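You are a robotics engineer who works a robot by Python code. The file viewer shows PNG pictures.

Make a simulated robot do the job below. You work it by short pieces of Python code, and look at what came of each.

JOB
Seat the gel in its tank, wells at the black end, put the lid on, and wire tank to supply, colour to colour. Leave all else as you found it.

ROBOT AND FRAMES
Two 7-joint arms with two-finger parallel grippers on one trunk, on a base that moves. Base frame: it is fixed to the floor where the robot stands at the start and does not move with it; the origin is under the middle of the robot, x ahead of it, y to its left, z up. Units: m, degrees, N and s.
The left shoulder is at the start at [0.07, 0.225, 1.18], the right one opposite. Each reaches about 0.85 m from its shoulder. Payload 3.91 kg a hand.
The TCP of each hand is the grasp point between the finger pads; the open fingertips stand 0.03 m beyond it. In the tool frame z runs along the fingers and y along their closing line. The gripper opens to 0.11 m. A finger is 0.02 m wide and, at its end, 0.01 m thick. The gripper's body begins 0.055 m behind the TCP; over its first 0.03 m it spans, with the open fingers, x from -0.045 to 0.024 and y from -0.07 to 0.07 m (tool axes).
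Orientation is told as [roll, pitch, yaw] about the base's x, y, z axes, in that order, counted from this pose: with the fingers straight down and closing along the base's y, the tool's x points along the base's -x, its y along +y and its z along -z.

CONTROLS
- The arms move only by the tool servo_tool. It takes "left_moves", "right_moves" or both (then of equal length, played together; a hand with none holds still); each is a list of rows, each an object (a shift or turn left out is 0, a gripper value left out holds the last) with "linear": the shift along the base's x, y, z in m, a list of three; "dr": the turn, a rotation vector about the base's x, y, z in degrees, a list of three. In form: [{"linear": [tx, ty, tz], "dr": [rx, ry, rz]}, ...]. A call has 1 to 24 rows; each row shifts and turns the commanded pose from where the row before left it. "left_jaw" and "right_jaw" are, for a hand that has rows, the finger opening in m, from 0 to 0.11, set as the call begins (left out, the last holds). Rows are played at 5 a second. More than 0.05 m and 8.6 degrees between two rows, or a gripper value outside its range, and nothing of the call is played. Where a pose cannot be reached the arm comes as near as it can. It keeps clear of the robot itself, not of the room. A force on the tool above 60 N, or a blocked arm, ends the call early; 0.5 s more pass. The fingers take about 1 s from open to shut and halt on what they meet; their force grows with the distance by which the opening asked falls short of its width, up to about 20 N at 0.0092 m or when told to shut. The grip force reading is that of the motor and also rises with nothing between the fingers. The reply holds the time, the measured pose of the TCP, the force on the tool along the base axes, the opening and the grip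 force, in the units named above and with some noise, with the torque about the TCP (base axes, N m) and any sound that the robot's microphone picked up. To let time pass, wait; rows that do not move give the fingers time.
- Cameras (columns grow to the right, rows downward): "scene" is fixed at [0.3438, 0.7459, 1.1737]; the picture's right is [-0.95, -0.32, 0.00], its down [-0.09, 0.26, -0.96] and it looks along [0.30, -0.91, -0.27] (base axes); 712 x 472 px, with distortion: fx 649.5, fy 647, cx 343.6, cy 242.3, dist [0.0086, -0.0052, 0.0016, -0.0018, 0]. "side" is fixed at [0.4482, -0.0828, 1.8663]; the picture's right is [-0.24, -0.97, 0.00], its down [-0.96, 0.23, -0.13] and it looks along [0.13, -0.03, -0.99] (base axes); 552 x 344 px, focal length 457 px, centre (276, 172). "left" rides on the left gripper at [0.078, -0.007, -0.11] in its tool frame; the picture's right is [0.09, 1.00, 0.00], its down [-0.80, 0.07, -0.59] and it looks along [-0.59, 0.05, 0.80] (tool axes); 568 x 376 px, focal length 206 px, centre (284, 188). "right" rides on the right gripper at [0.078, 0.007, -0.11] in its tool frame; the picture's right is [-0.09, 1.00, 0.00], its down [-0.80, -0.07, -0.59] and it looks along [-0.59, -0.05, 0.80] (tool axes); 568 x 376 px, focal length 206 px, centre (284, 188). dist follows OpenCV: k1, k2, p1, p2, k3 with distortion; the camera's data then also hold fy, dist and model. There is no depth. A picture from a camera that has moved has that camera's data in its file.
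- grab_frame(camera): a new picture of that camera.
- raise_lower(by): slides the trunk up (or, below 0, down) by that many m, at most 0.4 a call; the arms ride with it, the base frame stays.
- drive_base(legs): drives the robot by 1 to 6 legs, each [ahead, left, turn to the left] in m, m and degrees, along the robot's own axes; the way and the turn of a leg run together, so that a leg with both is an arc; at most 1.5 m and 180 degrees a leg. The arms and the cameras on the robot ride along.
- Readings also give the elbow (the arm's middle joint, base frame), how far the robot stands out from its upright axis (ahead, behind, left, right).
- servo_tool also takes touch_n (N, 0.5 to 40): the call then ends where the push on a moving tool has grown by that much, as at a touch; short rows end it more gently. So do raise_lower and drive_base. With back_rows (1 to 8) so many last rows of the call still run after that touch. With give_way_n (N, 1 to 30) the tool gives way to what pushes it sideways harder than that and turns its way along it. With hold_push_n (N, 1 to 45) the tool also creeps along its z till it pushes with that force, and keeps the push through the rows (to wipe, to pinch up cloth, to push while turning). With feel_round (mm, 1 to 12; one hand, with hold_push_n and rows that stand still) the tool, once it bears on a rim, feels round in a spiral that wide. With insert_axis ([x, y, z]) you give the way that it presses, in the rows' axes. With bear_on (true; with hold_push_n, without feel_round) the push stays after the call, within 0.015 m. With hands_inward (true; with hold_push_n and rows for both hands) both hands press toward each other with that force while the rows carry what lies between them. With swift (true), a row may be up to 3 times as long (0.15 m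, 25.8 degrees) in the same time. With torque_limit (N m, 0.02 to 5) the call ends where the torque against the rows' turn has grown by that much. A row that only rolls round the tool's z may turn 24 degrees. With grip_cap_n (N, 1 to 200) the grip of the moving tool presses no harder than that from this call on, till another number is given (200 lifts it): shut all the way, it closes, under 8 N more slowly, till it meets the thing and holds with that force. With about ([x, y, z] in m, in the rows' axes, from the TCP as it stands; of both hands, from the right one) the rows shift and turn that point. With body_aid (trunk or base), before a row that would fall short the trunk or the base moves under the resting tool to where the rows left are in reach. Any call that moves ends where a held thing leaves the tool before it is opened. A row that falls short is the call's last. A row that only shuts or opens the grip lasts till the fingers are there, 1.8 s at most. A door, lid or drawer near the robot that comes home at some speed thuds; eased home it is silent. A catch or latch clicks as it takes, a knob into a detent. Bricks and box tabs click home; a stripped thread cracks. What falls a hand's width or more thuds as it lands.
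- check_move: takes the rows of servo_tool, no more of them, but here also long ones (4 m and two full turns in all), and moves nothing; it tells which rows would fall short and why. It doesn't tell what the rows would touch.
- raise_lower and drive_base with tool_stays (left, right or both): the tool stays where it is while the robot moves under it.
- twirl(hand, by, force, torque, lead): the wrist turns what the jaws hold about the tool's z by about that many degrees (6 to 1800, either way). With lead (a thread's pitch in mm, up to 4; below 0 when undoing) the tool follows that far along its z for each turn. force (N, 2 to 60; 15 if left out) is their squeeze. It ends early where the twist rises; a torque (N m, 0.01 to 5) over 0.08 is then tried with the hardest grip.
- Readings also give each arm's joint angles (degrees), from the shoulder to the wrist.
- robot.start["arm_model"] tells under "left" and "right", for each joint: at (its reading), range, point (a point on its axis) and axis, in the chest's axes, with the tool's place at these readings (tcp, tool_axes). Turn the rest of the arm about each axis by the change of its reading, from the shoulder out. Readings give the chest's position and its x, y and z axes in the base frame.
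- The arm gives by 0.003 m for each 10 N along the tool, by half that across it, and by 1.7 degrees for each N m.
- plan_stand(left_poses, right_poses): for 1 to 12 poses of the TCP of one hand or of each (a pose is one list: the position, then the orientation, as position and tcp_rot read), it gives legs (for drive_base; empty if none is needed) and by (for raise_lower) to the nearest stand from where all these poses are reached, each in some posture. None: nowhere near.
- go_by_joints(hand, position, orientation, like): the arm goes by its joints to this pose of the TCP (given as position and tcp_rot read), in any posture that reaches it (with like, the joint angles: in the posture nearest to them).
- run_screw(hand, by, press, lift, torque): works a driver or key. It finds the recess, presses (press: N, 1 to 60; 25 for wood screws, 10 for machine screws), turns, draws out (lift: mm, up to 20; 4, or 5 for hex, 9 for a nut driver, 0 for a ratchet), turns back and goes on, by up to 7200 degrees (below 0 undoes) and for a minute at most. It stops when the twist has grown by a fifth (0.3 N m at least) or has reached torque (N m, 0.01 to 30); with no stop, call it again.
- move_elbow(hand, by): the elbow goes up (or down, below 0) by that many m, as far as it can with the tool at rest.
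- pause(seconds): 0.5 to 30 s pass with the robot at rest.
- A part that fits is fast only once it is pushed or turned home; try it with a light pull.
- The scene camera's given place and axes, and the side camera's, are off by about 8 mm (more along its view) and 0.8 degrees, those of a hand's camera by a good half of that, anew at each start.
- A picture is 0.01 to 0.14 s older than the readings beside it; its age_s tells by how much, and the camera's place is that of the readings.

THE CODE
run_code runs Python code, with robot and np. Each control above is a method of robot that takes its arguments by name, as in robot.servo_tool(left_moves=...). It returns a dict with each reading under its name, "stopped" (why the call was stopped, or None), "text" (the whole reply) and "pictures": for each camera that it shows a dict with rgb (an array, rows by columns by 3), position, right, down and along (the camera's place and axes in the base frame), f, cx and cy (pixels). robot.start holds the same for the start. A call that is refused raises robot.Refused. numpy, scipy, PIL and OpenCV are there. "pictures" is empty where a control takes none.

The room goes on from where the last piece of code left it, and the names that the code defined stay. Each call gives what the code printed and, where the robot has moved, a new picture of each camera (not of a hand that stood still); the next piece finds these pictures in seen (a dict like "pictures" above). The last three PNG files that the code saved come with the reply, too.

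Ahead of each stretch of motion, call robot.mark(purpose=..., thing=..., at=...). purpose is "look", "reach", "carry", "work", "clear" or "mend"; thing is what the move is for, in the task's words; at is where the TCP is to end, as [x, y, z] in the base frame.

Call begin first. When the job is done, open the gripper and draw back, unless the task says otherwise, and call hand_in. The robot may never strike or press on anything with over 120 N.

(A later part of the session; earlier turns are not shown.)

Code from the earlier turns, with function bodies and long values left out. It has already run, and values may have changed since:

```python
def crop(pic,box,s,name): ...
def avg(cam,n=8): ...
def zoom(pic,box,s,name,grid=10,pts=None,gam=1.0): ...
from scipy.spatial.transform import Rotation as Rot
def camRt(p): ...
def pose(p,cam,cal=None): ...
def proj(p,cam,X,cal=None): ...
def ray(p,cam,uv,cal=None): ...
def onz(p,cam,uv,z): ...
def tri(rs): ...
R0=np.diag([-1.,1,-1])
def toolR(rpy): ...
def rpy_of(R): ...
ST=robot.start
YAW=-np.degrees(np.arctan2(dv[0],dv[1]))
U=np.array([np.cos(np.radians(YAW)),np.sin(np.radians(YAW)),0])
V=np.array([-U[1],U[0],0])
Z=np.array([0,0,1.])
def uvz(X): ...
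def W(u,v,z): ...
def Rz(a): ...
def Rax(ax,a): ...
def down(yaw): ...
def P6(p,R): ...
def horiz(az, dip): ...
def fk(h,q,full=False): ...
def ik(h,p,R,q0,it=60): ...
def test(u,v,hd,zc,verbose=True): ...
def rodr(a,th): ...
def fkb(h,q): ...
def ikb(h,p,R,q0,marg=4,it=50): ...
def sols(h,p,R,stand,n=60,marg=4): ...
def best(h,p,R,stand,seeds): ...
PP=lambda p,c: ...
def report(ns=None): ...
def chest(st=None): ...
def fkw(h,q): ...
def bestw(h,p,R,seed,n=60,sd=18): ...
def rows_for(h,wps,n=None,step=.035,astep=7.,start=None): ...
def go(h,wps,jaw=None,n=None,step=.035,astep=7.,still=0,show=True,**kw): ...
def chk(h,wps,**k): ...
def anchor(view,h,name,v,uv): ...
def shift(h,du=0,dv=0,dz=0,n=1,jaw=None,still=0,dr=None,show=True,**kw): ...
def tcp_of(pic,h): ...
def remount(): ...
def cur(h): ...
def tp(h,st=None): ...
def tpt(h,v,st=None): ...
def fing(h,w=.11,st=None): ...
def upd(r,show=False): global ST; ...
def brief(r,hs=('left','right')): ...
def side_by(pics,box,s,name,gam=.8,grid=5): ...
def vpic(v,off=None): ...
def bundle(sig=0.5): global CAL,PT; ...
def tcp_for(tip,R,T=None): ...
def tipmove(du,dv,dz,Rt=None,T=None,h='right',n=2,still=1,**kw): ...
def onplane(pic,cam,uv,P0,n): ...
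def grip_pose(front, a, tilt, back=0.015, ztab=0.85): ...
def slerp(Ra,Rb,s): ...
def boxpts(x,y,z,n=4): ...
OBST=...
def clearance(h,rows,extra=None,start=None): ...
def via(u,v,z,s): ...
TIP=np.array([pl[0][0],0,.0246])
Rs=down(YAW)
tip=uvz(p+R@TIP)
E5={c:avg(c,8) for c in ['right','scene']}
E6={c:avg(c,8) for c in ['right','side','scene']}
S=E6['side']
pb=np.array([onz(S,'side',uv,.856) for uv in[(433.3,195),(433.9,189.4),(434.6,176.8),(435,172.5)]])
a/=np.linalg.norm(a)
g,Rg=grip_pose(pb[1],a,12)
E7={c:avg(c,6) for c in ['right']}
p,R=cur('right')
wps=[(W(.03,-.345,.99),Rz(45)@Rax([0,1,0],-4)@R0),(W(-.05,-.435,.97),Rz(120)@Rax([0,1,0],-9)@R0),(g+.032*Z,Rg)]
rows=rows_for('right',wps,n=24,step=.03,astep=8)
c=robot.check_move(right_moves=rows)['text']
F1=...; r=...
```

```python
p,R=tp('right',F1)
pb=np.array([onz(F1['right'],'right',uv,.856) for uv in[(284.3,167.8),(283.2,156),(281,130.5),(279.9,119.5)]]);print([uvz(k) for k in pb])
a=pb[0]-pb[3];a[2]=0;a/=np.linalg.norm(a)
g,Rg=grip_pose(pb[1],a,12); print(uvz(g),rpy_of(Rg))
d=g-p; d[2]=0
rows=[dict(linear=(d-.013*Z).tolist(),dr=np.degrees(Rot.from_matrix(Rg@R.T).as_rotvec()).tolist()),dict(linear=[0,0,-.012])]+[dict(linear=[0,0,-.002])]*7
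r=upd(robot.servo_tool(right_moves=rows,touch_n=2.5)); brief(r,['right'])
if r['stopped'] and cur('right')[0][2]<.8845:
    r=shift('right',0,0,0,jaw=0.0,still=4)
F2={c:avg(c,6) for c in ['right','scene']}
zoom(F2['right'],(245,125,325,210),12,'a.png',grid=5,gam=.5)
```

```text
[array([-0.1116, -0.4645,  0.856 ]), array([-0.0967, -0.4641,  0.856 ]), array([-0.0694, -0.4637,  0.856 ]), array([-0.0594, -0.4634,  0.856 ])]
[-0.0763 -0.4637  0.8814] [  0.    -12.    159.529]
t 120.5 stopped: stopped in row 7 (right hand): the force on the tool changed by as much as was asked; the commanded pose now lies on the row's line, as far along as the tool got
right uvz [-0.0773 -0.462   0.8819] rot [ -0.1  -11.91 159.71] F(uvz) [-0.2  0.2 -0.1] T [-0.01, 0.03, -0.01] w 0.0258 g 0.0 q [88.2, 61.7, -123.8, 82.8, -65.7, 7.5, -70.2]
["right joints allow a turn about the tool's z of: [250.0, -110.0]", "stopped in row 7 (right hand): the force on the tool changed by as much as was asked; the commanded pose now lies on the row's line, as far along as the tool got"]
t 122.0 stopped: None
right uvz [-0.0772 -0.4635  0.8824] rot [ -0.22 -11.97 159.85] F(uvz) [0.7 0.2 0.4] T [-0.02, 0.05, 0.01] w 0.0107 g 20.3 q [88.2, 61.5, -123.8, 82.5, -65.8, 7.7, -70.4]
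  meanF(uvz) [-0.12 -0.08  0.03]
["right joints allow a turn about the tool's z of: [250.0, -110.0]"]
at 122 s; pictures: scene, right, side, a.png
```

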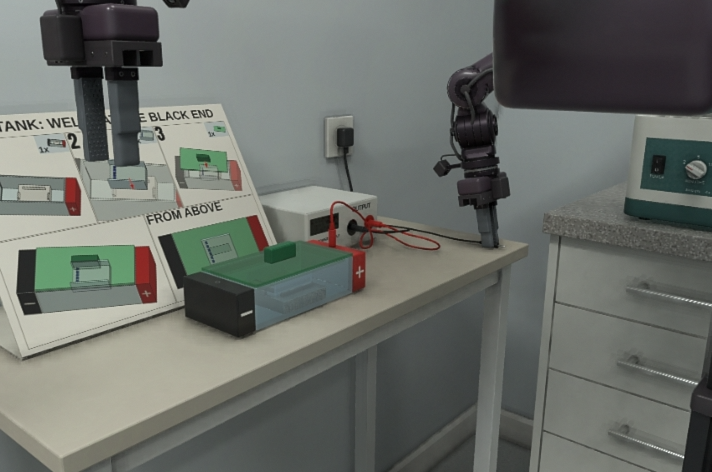

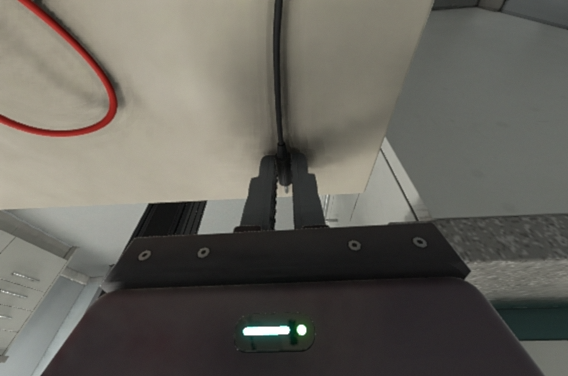

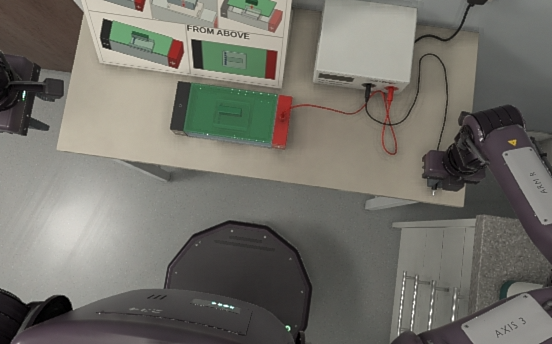

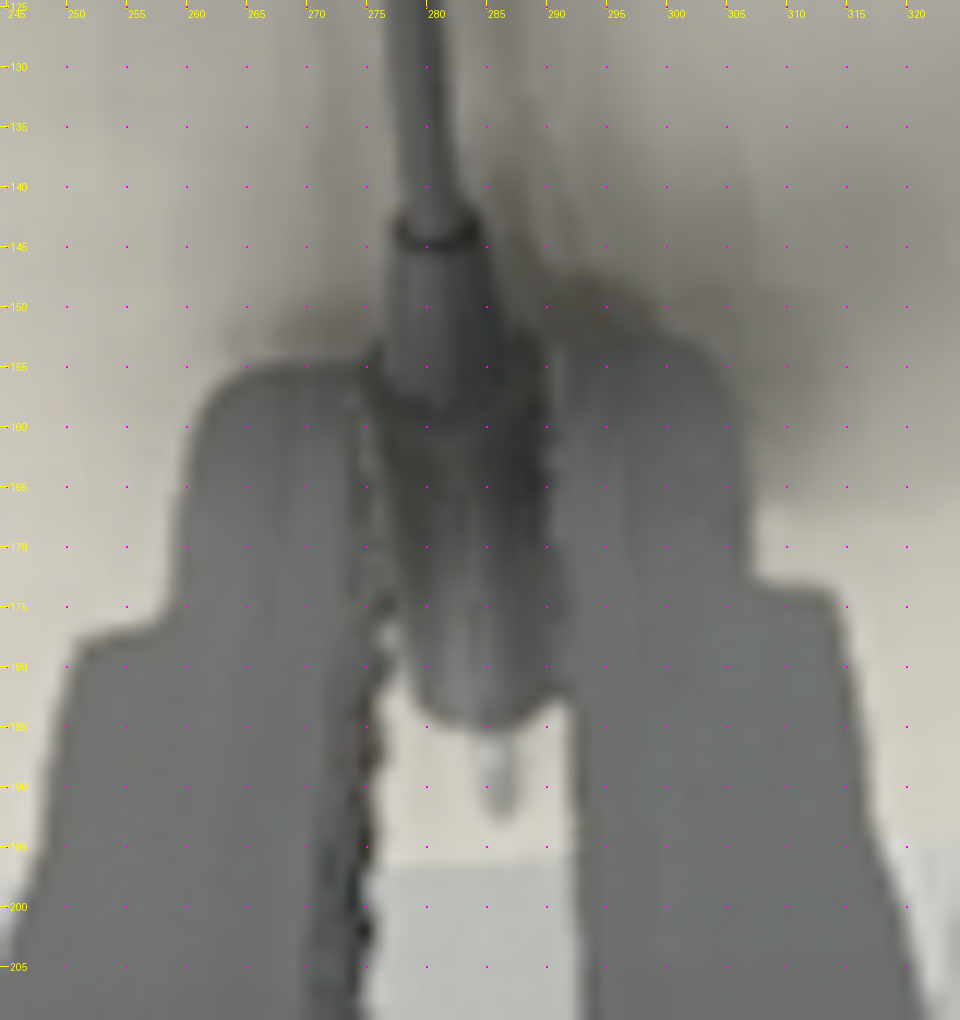

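```python
pp,R=tp('right',F2)
pl=np.array([(onz(F2['right'],'right',uv,pp[2]-.026)-pp)@R for uv in[(286.2,192.7),(285.1,180.7),(282.2,155.7)]]);print(pl)
DIP=11.95; AXT=np.array([-np.cos(np.radians(DIP)),0,np.sin(np.radians(DIP))])
TIP=pl[1]+.0147*AXT; TIP[1]=0.0001; print(TIP)
OBST['redplug']=((-.008,.03),(-.2,-.102),(.91,.985))
p,R=cur('right')
for az in(15,22,30):
    Ri=horiz(YAW+az,DIP); goal=tcp_for(PT['sockB']+.014*Z,Ri)
    wps=[via(-.10,-.455,.90,.08),via(-.07,-.35,.985,.35),via(-.045,-.15,1.01,.65),via(-.02,.05,.975,.92),(goal,Ri)]
    rows=rows_for('right',wps,n=22,step=.035,astep=7)
    print(az,max(np.linalg.norm(x['linear']) for x in rows),max(np.linalg.norm(x['dr']) for x in rows))
    rr=rows+[dict(linear=[0,0,-.03])]
    clearance('right',rr); print(robot.check_move(right_moves=rr)['text'])
    q,m=bestw('right',goal,Ri,[36,5,-104,86,55,-39,-146]); print(q.round(),m,[uvz(k).round(3).tolist() for k in fkw('right',q)[2][3:]])
```

```text
[[-0.029   0.0001  0.0327]
 [-0.014   0.0003  0.0296]
 [ 0.0117  0.0003  0.0241]]
[-0.0284  0.0001  0.0326]
15 0.03543118777492727 5.539233686619889
{('body', 'tank'): (0.011, 22), ('fing', 'tank'): (0.0, 22), ('fing', 'table'): (0.018, 0)}
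every row is in reach
[  28.    3.  -97.   82.   70.  -35. -157.] 14.120962987558372 [[-0.273, -0.252, 1.055], [-0.267, 0.021, 0.972], [-0.206, 0.055, 0.998], [-0.154, 0.069, 0.987]]
22 0.03527817208875762 5.5868281755911715
{('body', 'tank'): (0.003, 22), ('fing', 'tank'): (0.0, 22), ('fing', 'table'): (0.017, 0)}
every row is in reach
[  33.   10. -101.   87.   63.  -36. -150.] 21.26707615486076 [[-0.251, -0.284, 1.07], [-0.252, -0.015, 0.974], [-0.197, 0.03, 0.998], [-0.147, 0.05, 0.987]]
30 0.035110242278976626 5.671651561337575
{('body', 'tank'): (0.003, 22), ('body', 'handle'): (0.028, 22), ('fing', 'tank'): (0.0, 22), ('fing', 'table'): (0.017, 0)}
every row is in reach
[  40.   15. -105.   92.   54.  -34. -141.] 29.91802572552959 [[-0.228, -0.315, 1.092], [-0.23, -0.053, 0.979], [-0.184, 0.004, 0.998], [-0.138, 0.03, 0.987]]
at 122 s; pictures: scene, side
```

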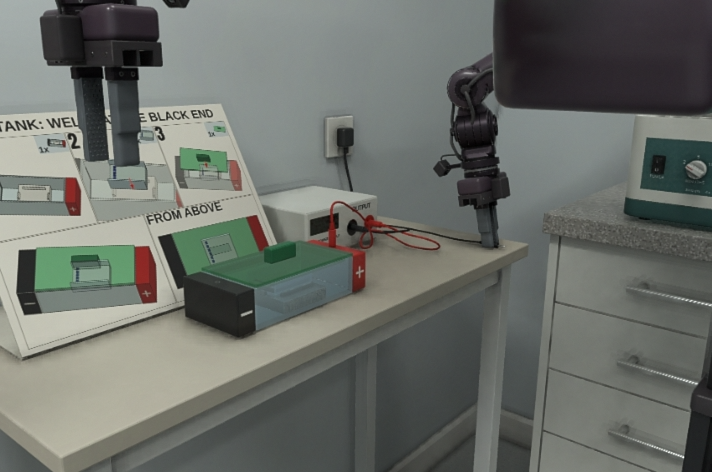

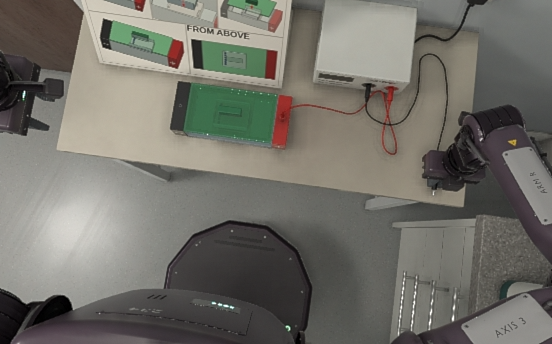

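```python
Ri=horiz(YAW+15,DIP); goal=tcp_for(PT['sockB']+.014*Z,Ri)
wps=[via(-.10,-.455,.90,.08),via(-.07,-.35,.985,.35),via(-.045,-.15,1.01,.65),via(-.02,.05,.975,.92),(goal,Ri)]
rows=rows_for('right',wps,n=23,step=.035,astep=7)
robot.mark(purpose='carry',thing='black lead, plug for the tank',at=tcp_for(PT['sockB']-.0147*Z,Ri).tolist())
r=upd(robot.servo_tool(right_moves=rows[:17])); brief(r,['right'])
F3={c:avg(c,4) for c in ['right','scene','side']}
p,R=tp('right',F3); print('tip',uvz(p+R@TIP))
zoom(F3['scene'],(240,110,460,300),6,'a.png',gam=.8)
zoom(F3['side'],(200,40,470,200),5,'b.png')
```

```text
t 126.1 stopped: None
right uvz [-0.0426 -0.0348  1.0364] rot [ -4.46  60.55 166.92] F(uvz) [0.3 0.  0. ] T [0.05, -0.01, 0.0] w 0.0107 g 20.4 q [84.6, 25.9, -113.4, 125.7, -44.2, -78.2, -27.2]
["right joints allow a turn about the tool's z of: [360.0, -170.0]"]
tip [-0.0288 -0.0302  0.9956]
at 126 s; pictures: scene, right, side, a.png, b.png
```

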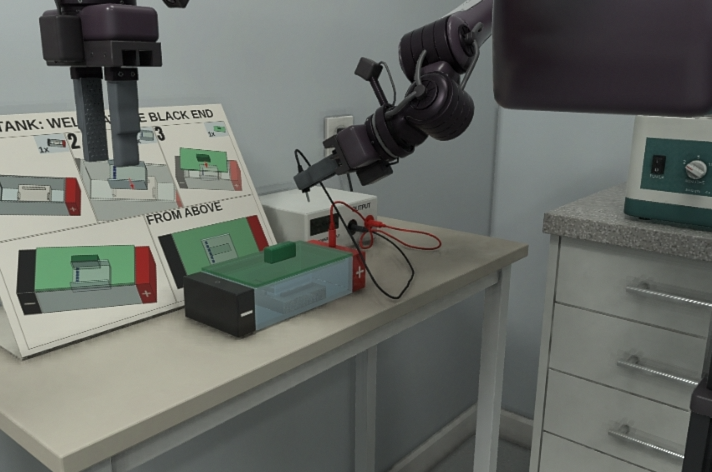

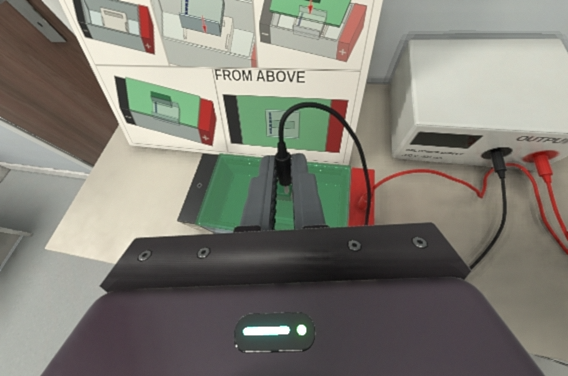

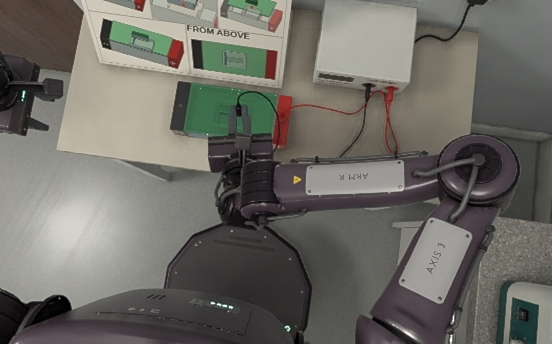

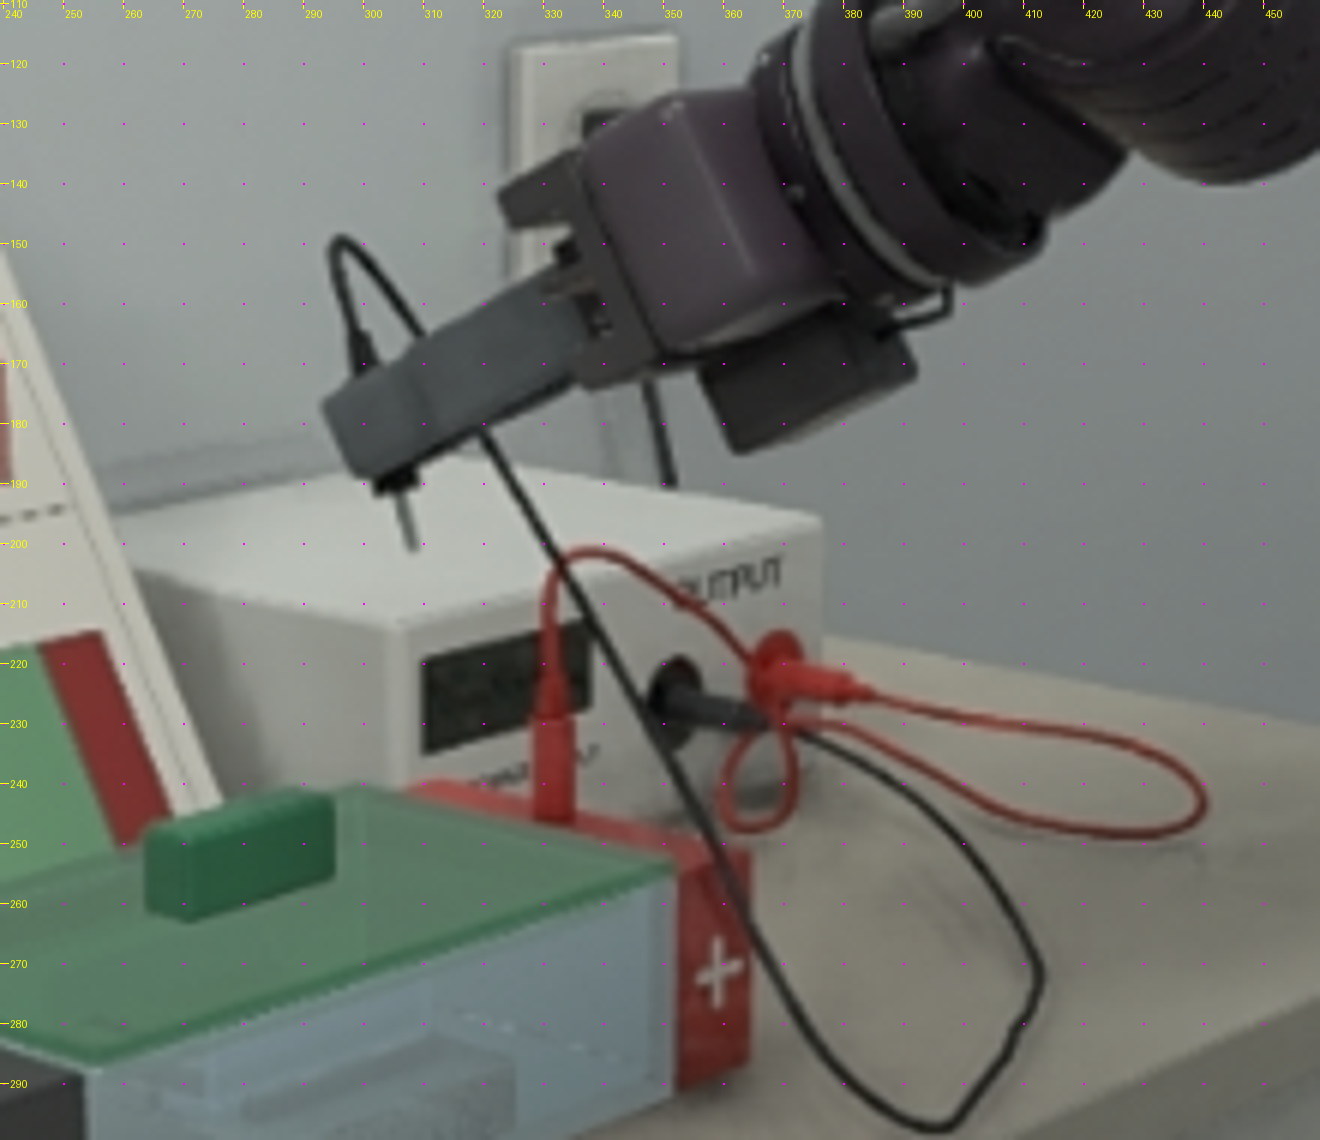

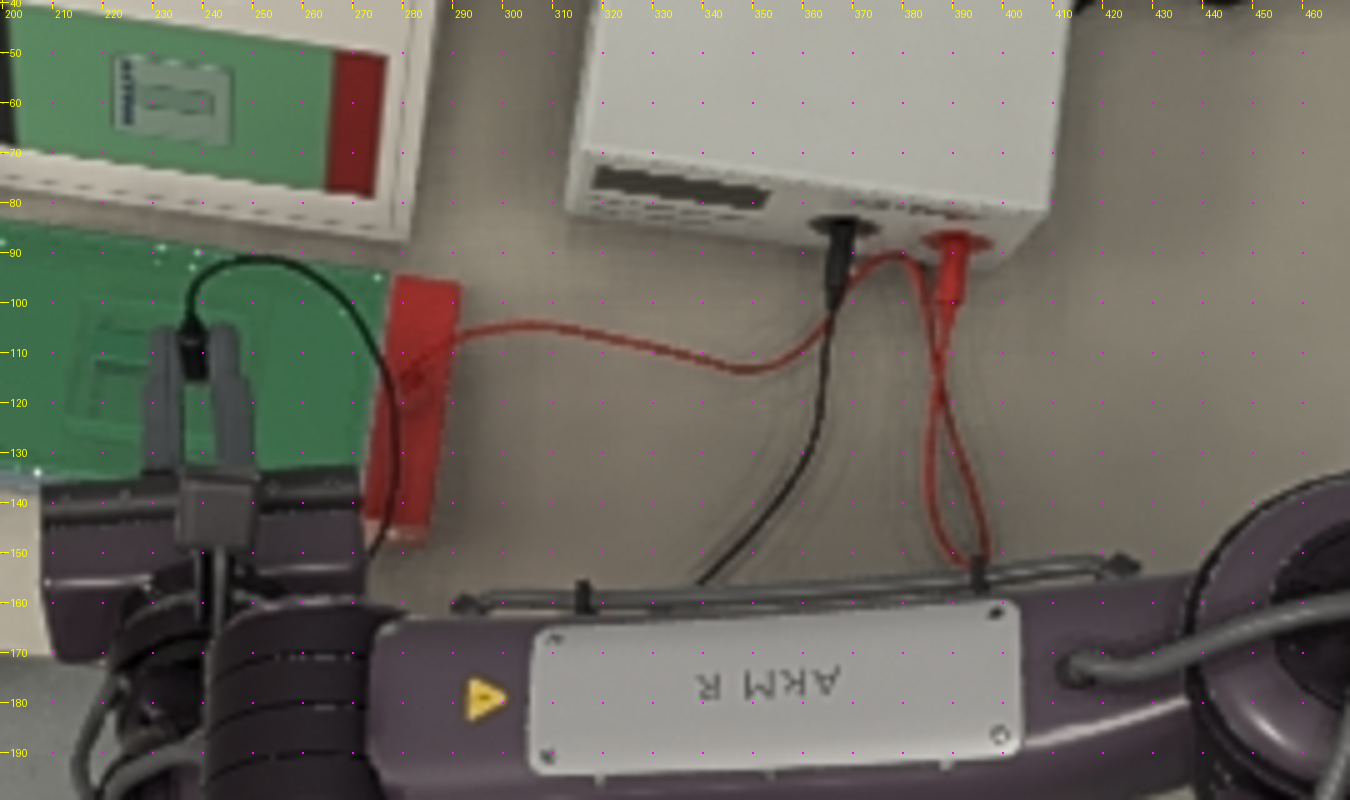

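```python
rest=rows[17:]
print(robot.check_move(right_moves=rest+[dict(linear=[0,0,-.015])]*2+[dict(linear=[0,0,-.004])])['text'])
# what posture follows from here by least motion
c,C=chest(); q=np.array([ST['right_joint angles']]); p,R=cur('right')
for x in rest+[dict(linear=[0,0,-.03],dr=[0,0,0])]:
    p=p+np.array(x['linear']); R=Rot.from_rotvec(np.radians(x['dr'])).as_matrix()@R
    q,e=ikb('right',C.T@(p-c),C.T@R,q,2,30); print(q.round(),e.round(4),uvz(fkw('right',q[0])[2][3]).round(3))
```

```text
every row is in reach
[[  86.   18. -118.  121.  -40.  -81.  -25.]] [0.] [-0.121 -0.327  1.293]
[[  86.   10. -121.  115.  -38.  -84.  -23.]] [0.] [-0.115 -0.288  1.289]
[[  85.    3. -124.  109.  -36.  -87.  -22.]] [0.] [-0.113 -0.252  1.284]
[[  84.   -4. -128.  102.  -34.  -87.  -20.]] [0.] [-0.116 -0.216  1.278]
[[  82.  -11. -132.   94.  -31.  -87.  -18.]] [0.] [-0.124 -0.18   1.269]
[[  81.  -15. -135.   89.  -30.  -86.  -17.]] [0.] [-0.13  -0.163  1.262]
[[  78.  -18. -140.   83.  -28.  -85.  -15.]] [0.] [-0.139 -0.148  1.247]
at 126 s; pictures: scene, side
```

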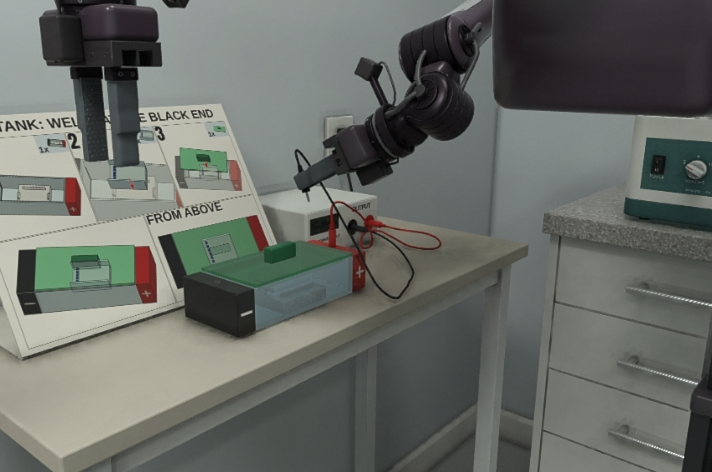

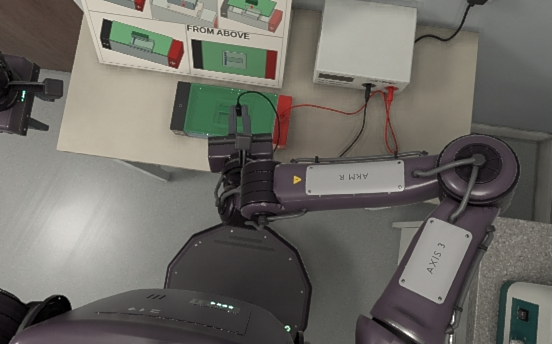

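```python
r=upd(robot.servo_tool(right_moves=rest+[dict(linear=[0,0,0])])); brief(r,['right'])
F4={c:avg(c,8) for c in ['right','scene','side']}
p,R=tp('right',F4); print('tip',uvz(p+R@TIP),R@AXT)
zoom(F4['right'],(245,135,325,230),12,'a.png',grid=5,gam=.55,pts=proj(F4['right'],'right',np.array([PT['sockB'],p+R@TIP])))
zoom(F4['scene'],(190,225,250,295),14,'b.png',grid=5,gam=.6,pts=proj(F4['scene'],'scene',np.array([PT['sockB'],p+R@TIP])))
```

```text
t 128.6 stopped: None
right uvz [-0.0272  0.1037  0.9558] rot [ -0.78  78.15 172.68] F(uvz) [ 0.5  0.3 -0.4] T [0.0, 0.03, 0.02] w 0.0107 g 20.1 q [80.5, -14.4, -134.3, 89.9, -31.0, -87.4, -17.0]
["right joints allow a turn about the tool's z of: [350.0, -60.0]"]
tip [-0.002   0.1105  0.9213] [ 0.0021  0.0026 -1.    ]
at 129 s; pictures: scene, right, side, a.png, b.png
```

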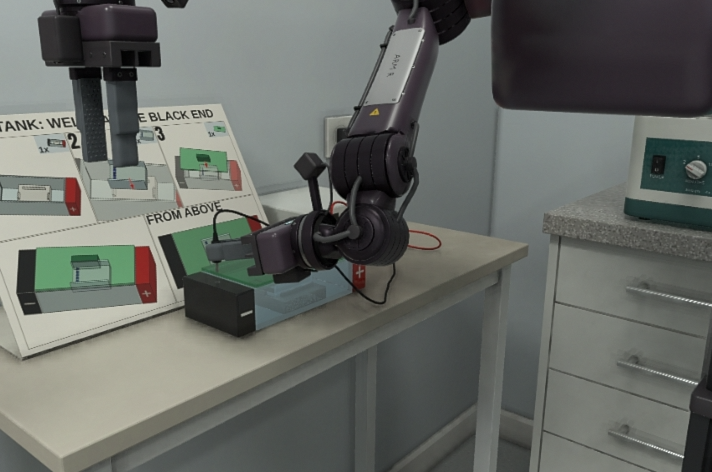

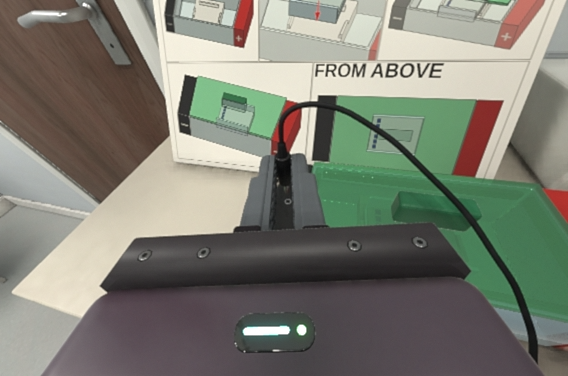

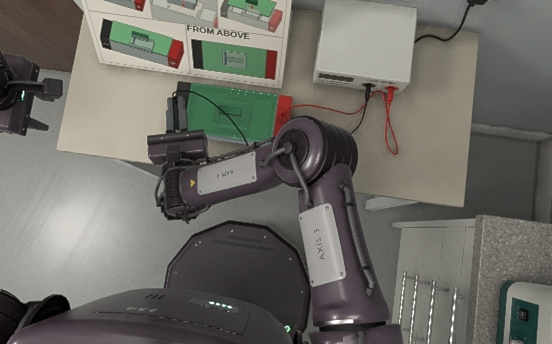

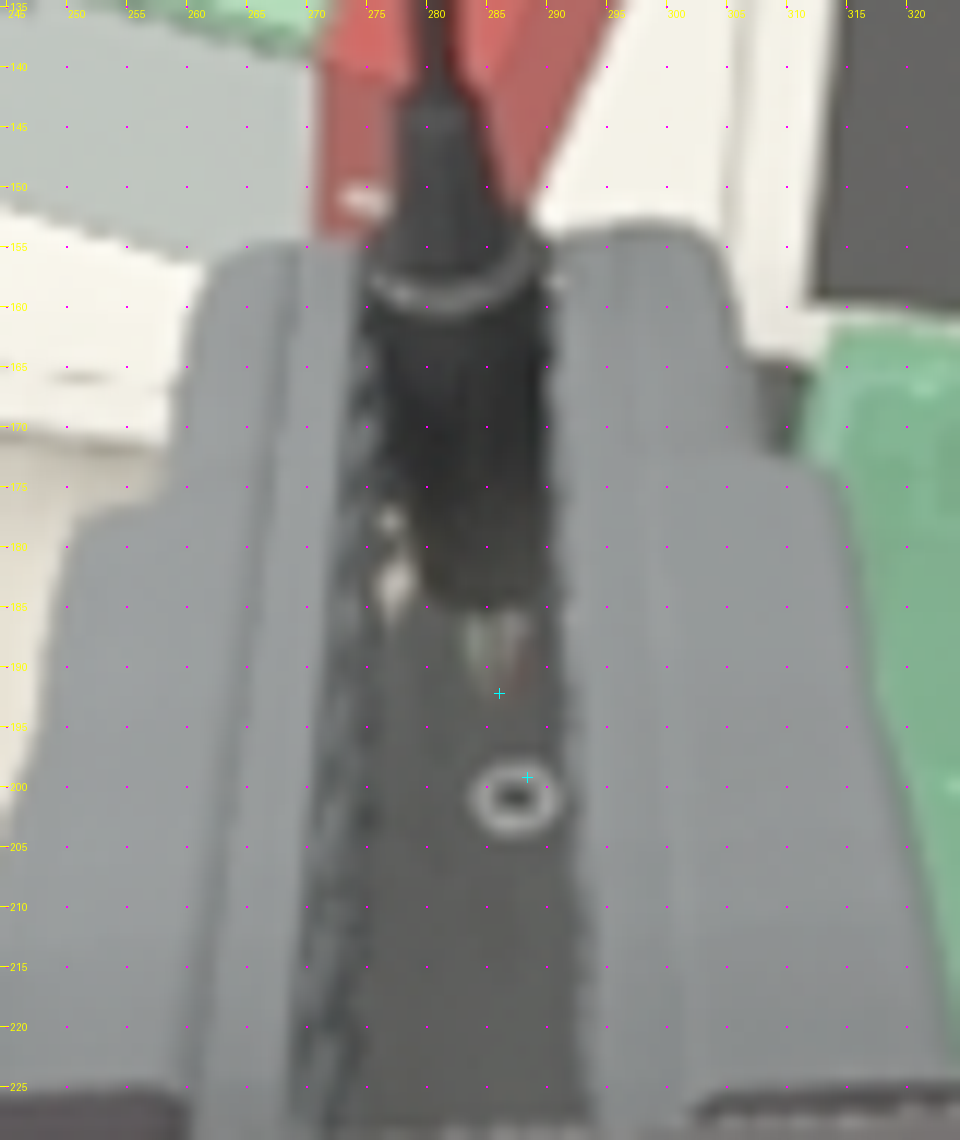

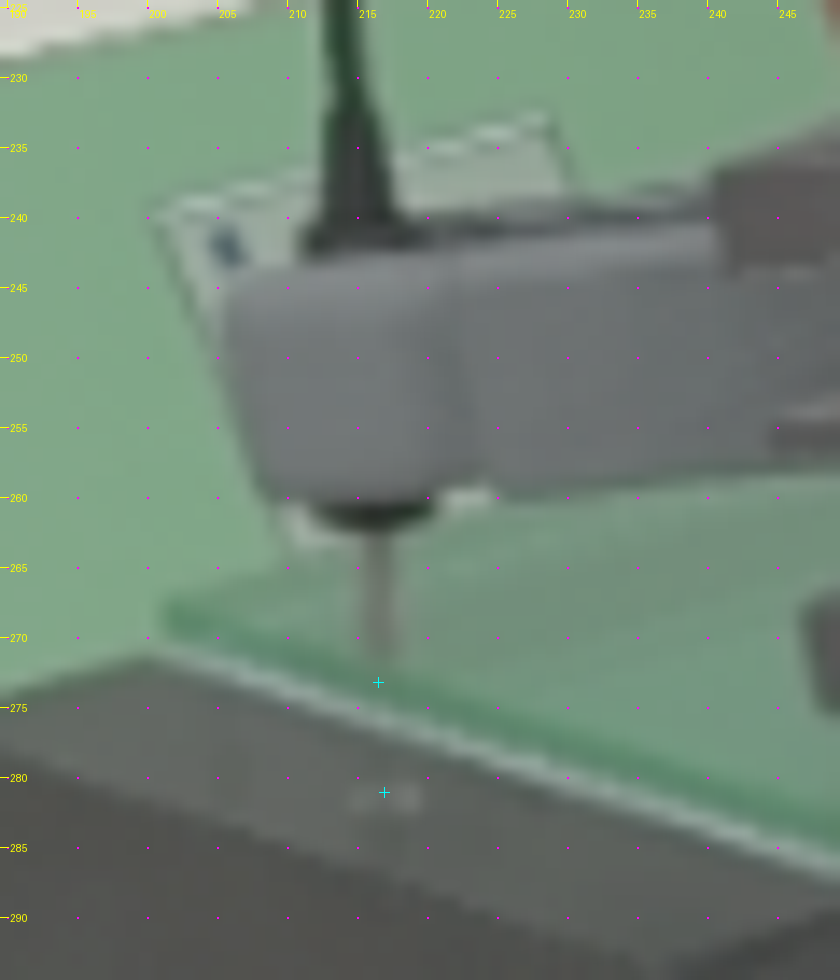

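```python
p,R=tp('right',F4); tip=p+R@TIP
s=onz(F4['right'],'right',(287.3,201.0),.9103); print(uvz(s)-uvz(tip))
r=shift('right',0,-.0002,-.0075,n=2,still=1)
F5={c:avg(c,8) for c in ['right','scene']}
p,R=tp('right',F5); print('tip',uvz(p+R@TIP))
zoom(F5['right'],(265,175,305,215),24,'a.png',grid=5,gam=.55,pts=proj(F5['right'],'right',np.array([p+R@TIP,p+R@(TIP+.004*AXT)])))
zoom(F5['scene'],(200,258,235,290),26,'b.png',grid=5,gam=.55,pts=proj(F5['scene'],'scene',np.array([PT['sockB'],p+R@TIP])))
```

```text
[-0.001  -0.0004 -0.011 ]
t 129.4 stopped: None
right uvz [-0.0268  0.104   0.9497] rot [ -0.72  78.31 172.67] F(uvz) [ 0.5 -0.1  0.7] T [0.02, 0.01, 0.0] w 0.0107 g 20.1 q [79.8, -15.3, -135.7, 88.4, -30.3, -87.0, -16.4]
["right joints allow a turn about the tool's z of: [350.0, -60.0]"]
tip [-0.0015  0.1107  0.9153]
at 129 s; pictures: scene, right, side, a.png, b.png
```

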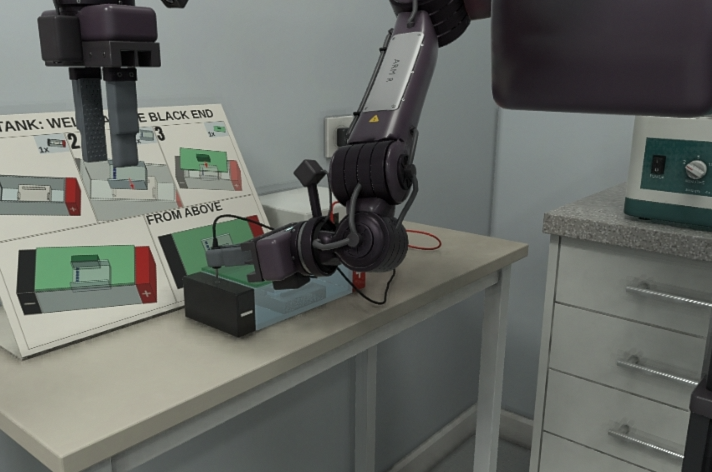

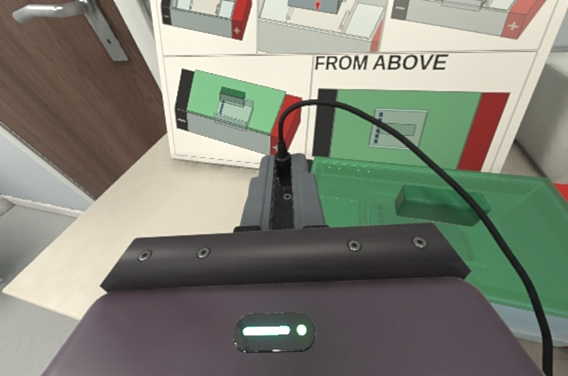

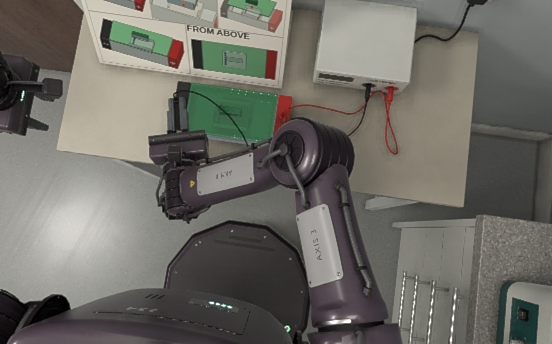

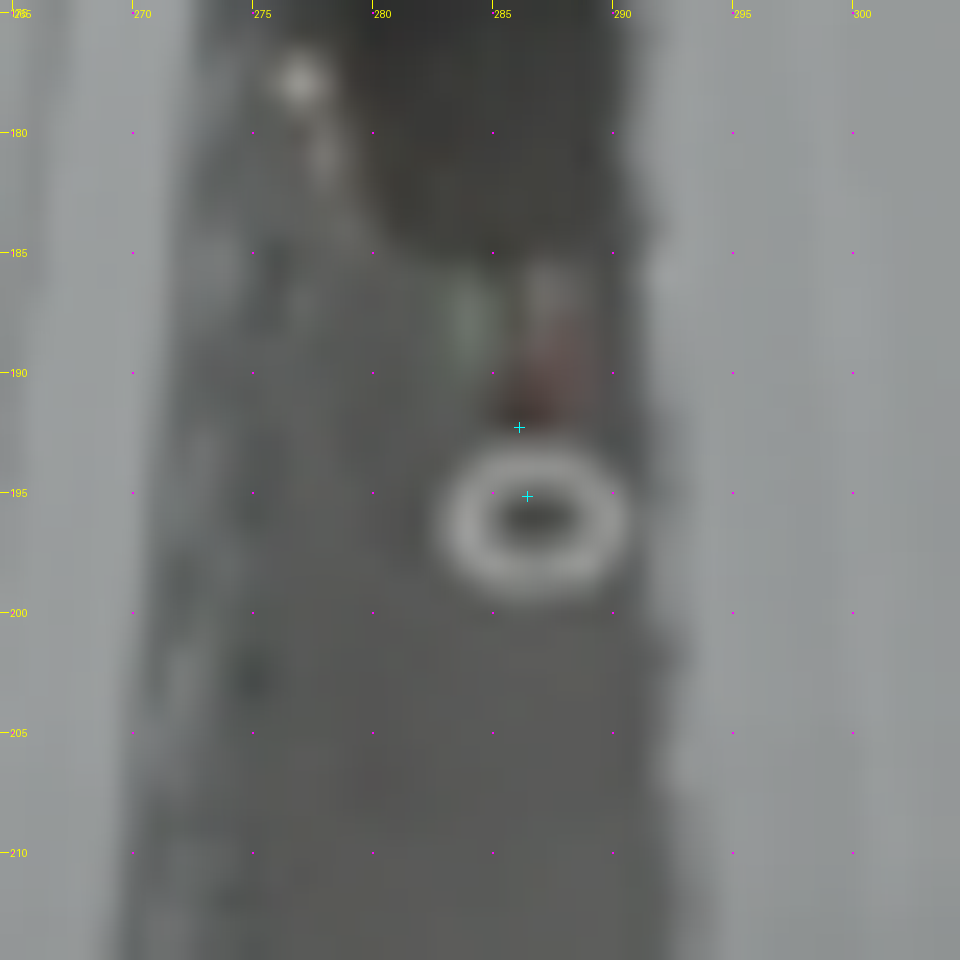

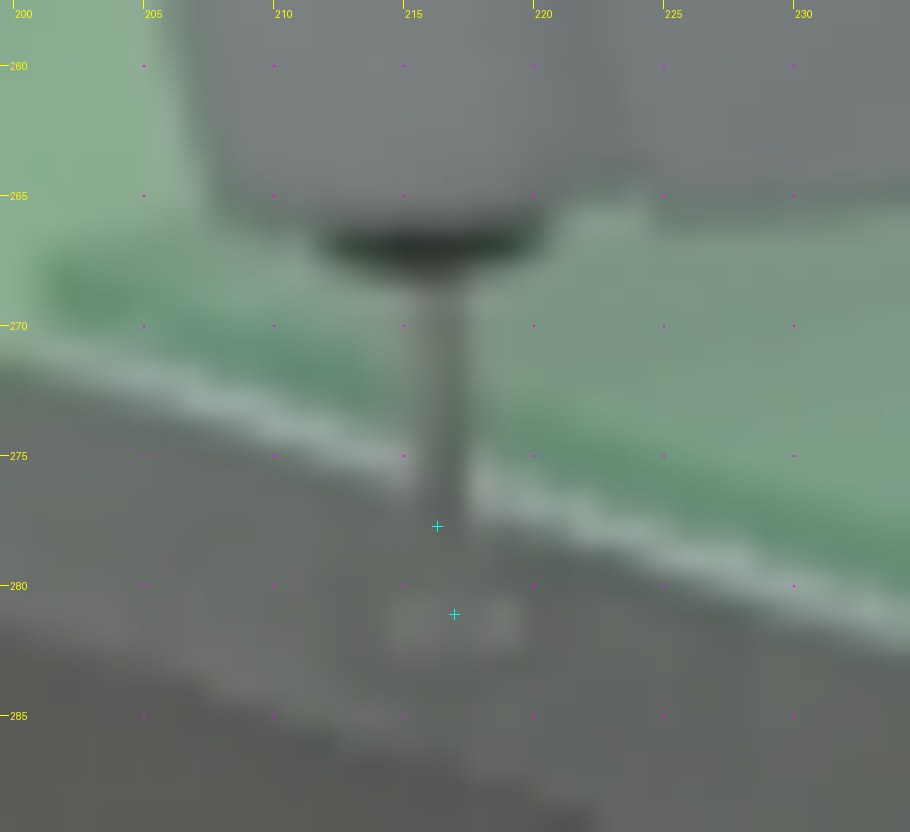

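```python
robot.mark(purpose='work',thing='black lead, plug for the tank',at=tcp_for(PT['sockB']-.0147*Z,Ri).tolist())
rows=[dict(linear=(-.002*Z-.0002*U-.0002*V).tolist())]+[dict(linear=[0,0,-.002])]*4
r=upd(robot.servo_tool(right_moves=rows,touch_n=5)); brief(r,['right'])
p,R=cur('right'); tip=uvz(p+R@TIP); print('tip',tip)
if tip[2]<.9075 and not r['stopped']:
    rows=[dict(linear=[0,0,-.002])]*7
    r=upd(robot.servo_tool(right_moves=rows,touch_n=13)); brief(r,['right'])
F6={c:avg(c,8) for c in ['right','scene']}
p,R=tp('right',F6); print('tip',uvz(p+R@TIP))
zoom(F6['right'],(245,135,345,215),11,'a.png',grid=5,gam=.55)
zoom(F6['scene'],(180,235,300,340),9,'b.png',grid=5,gam=.6)
```

```text
t 130.8 stopped: None
right uvz [-0.0269  0.1029  0.9403] rot [ -0.47  78.31 172.79] F(uvz) [ 0.1 -0.9  2.8] T [-0.01, -0.05, -0.01] w 0.0107 g 19.9 q [78.9, -16.4, -137.2, 86.7, -29.6, -86.7, -15.9]
["right joints allow a turn about the tool's z of: [250.0, -50.0]"]
tip [-0.0016  0.1096  0.9059]
t 133.0 stopped: stopped in row 7 (right hand): the force on the tool changed by as much as was asked; the commanded pose now lies on the row's line, as far along as the tool got
right uvz [-0.0266  0.1037  0.93  ] rot [ -1.29  78.71 171.94] F(uvz) [ 0.6 -1.3  3. ] T [-0.03, -0.01, -0.01] w 0.0107 g 20.1 q [77.7, -17.6, -139.0, 84.6, -28.7, -86.6, -15.2]
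["right joints allow a turn about the tool's z of: [240.0, -30.0]", 'heard: snap', "stopped in row 7 (right hand): the force on the tool changed by as much as was asked; the commanded pose now lies on the row's line, as far along as the tool got"]
tip [-0.0011  0.1105  0.8957]
at 133 s; pictures: scene, right, side, a.png, b.png
```

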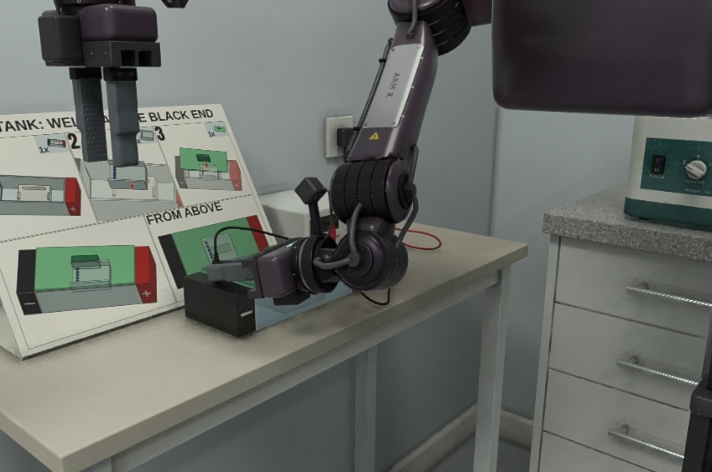

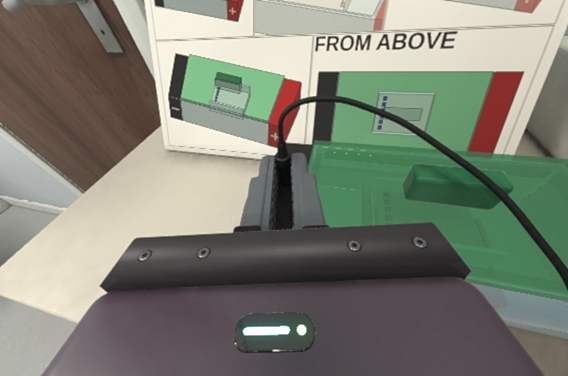

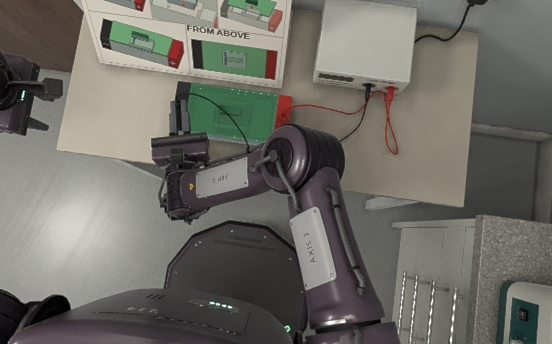

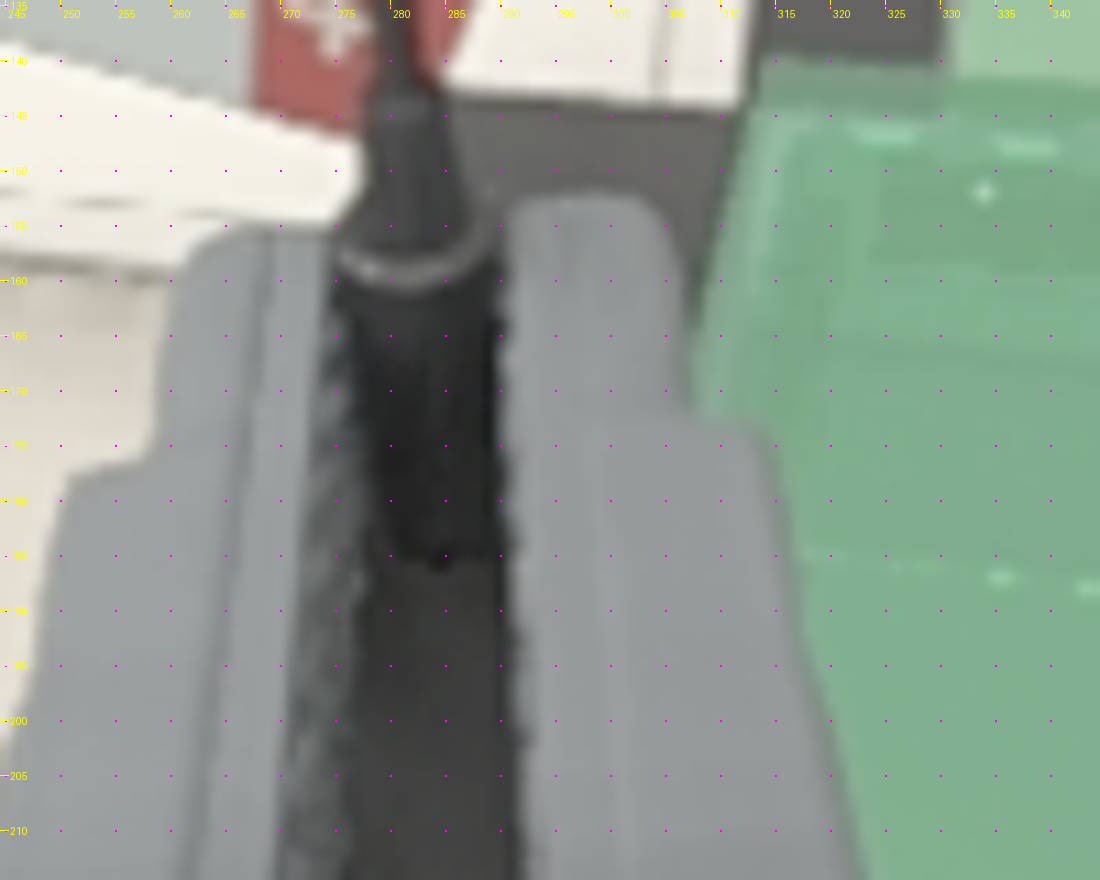

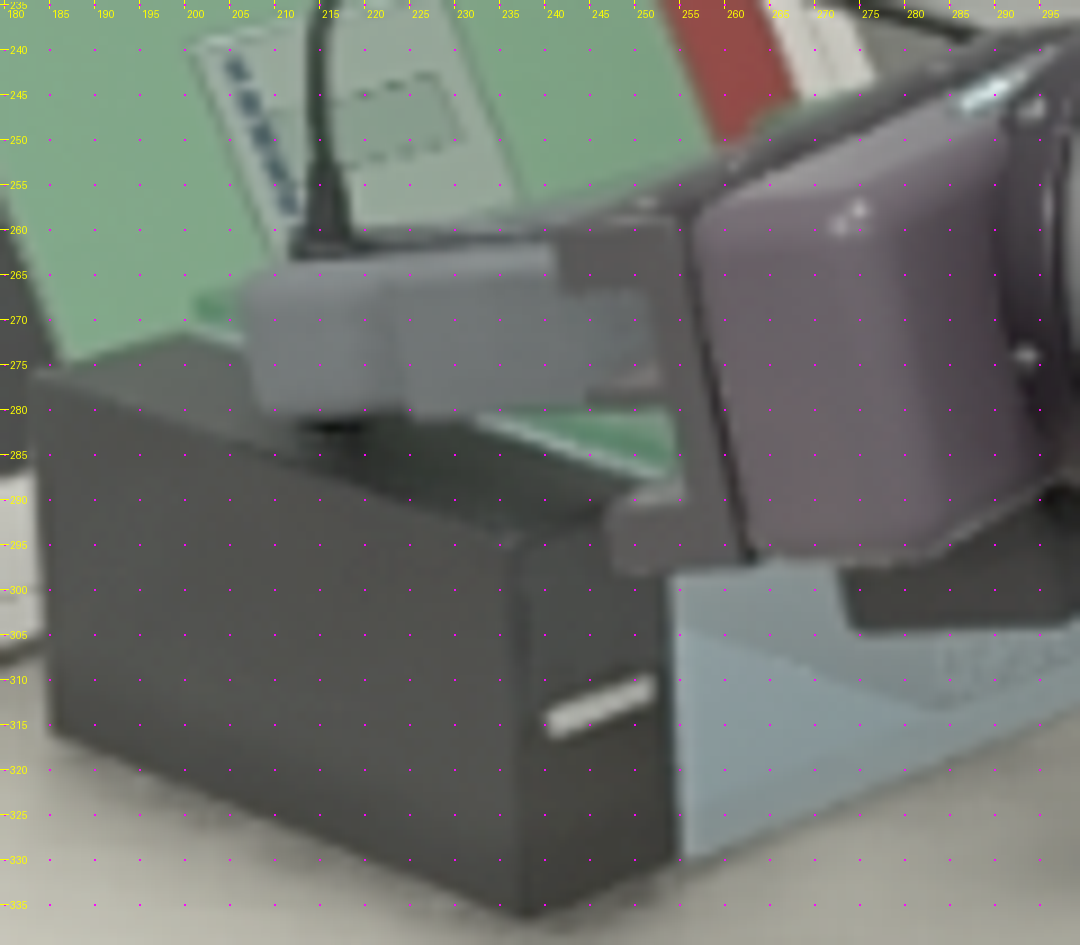

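```python
r=shift('right',0,0,.0022,n=2,still=3)
F7={c:avg(c,8) for c in ['right','scene']}
side_by([F6['scene'],F7['scene']],(180,250,270,340),6,'a.png',gam=.6)
p,R=cur('right')
back=p-.045*R[:,2]+.006*Z
end=W(-.13,-.02,1.10); Re=horiz(YAW+15,40)
rows=rows_for('right',[(back,R),(W(-.10,.07,1.01),slerp(R,Re,.35)),(end,Re)],step=.025)
print(len(rows),robot.check_move(right_moves=rows)['text'])
```

```text
t 134.0 stopped: None
right uvz [-0.0267  0.1028  0.9308] rot [ -0.04  78.04 173.13] F(uvz) [-1.3 -0.6 -4.8] T [-0.01, 0.13, -0.03] w 0.0107 g 19.6 q [77.8, -17.2, -138.4, 85.1, -29.0, -86.2, -15.5]
  meanF(uvz) [-0.72 -0.99 -3.29]
["right joints allow a turn about the tool's z of: [240.0, -30.0]"]
12 every row is in reach
at 134 s; pictures: scene, side, _t.png, a.png
```

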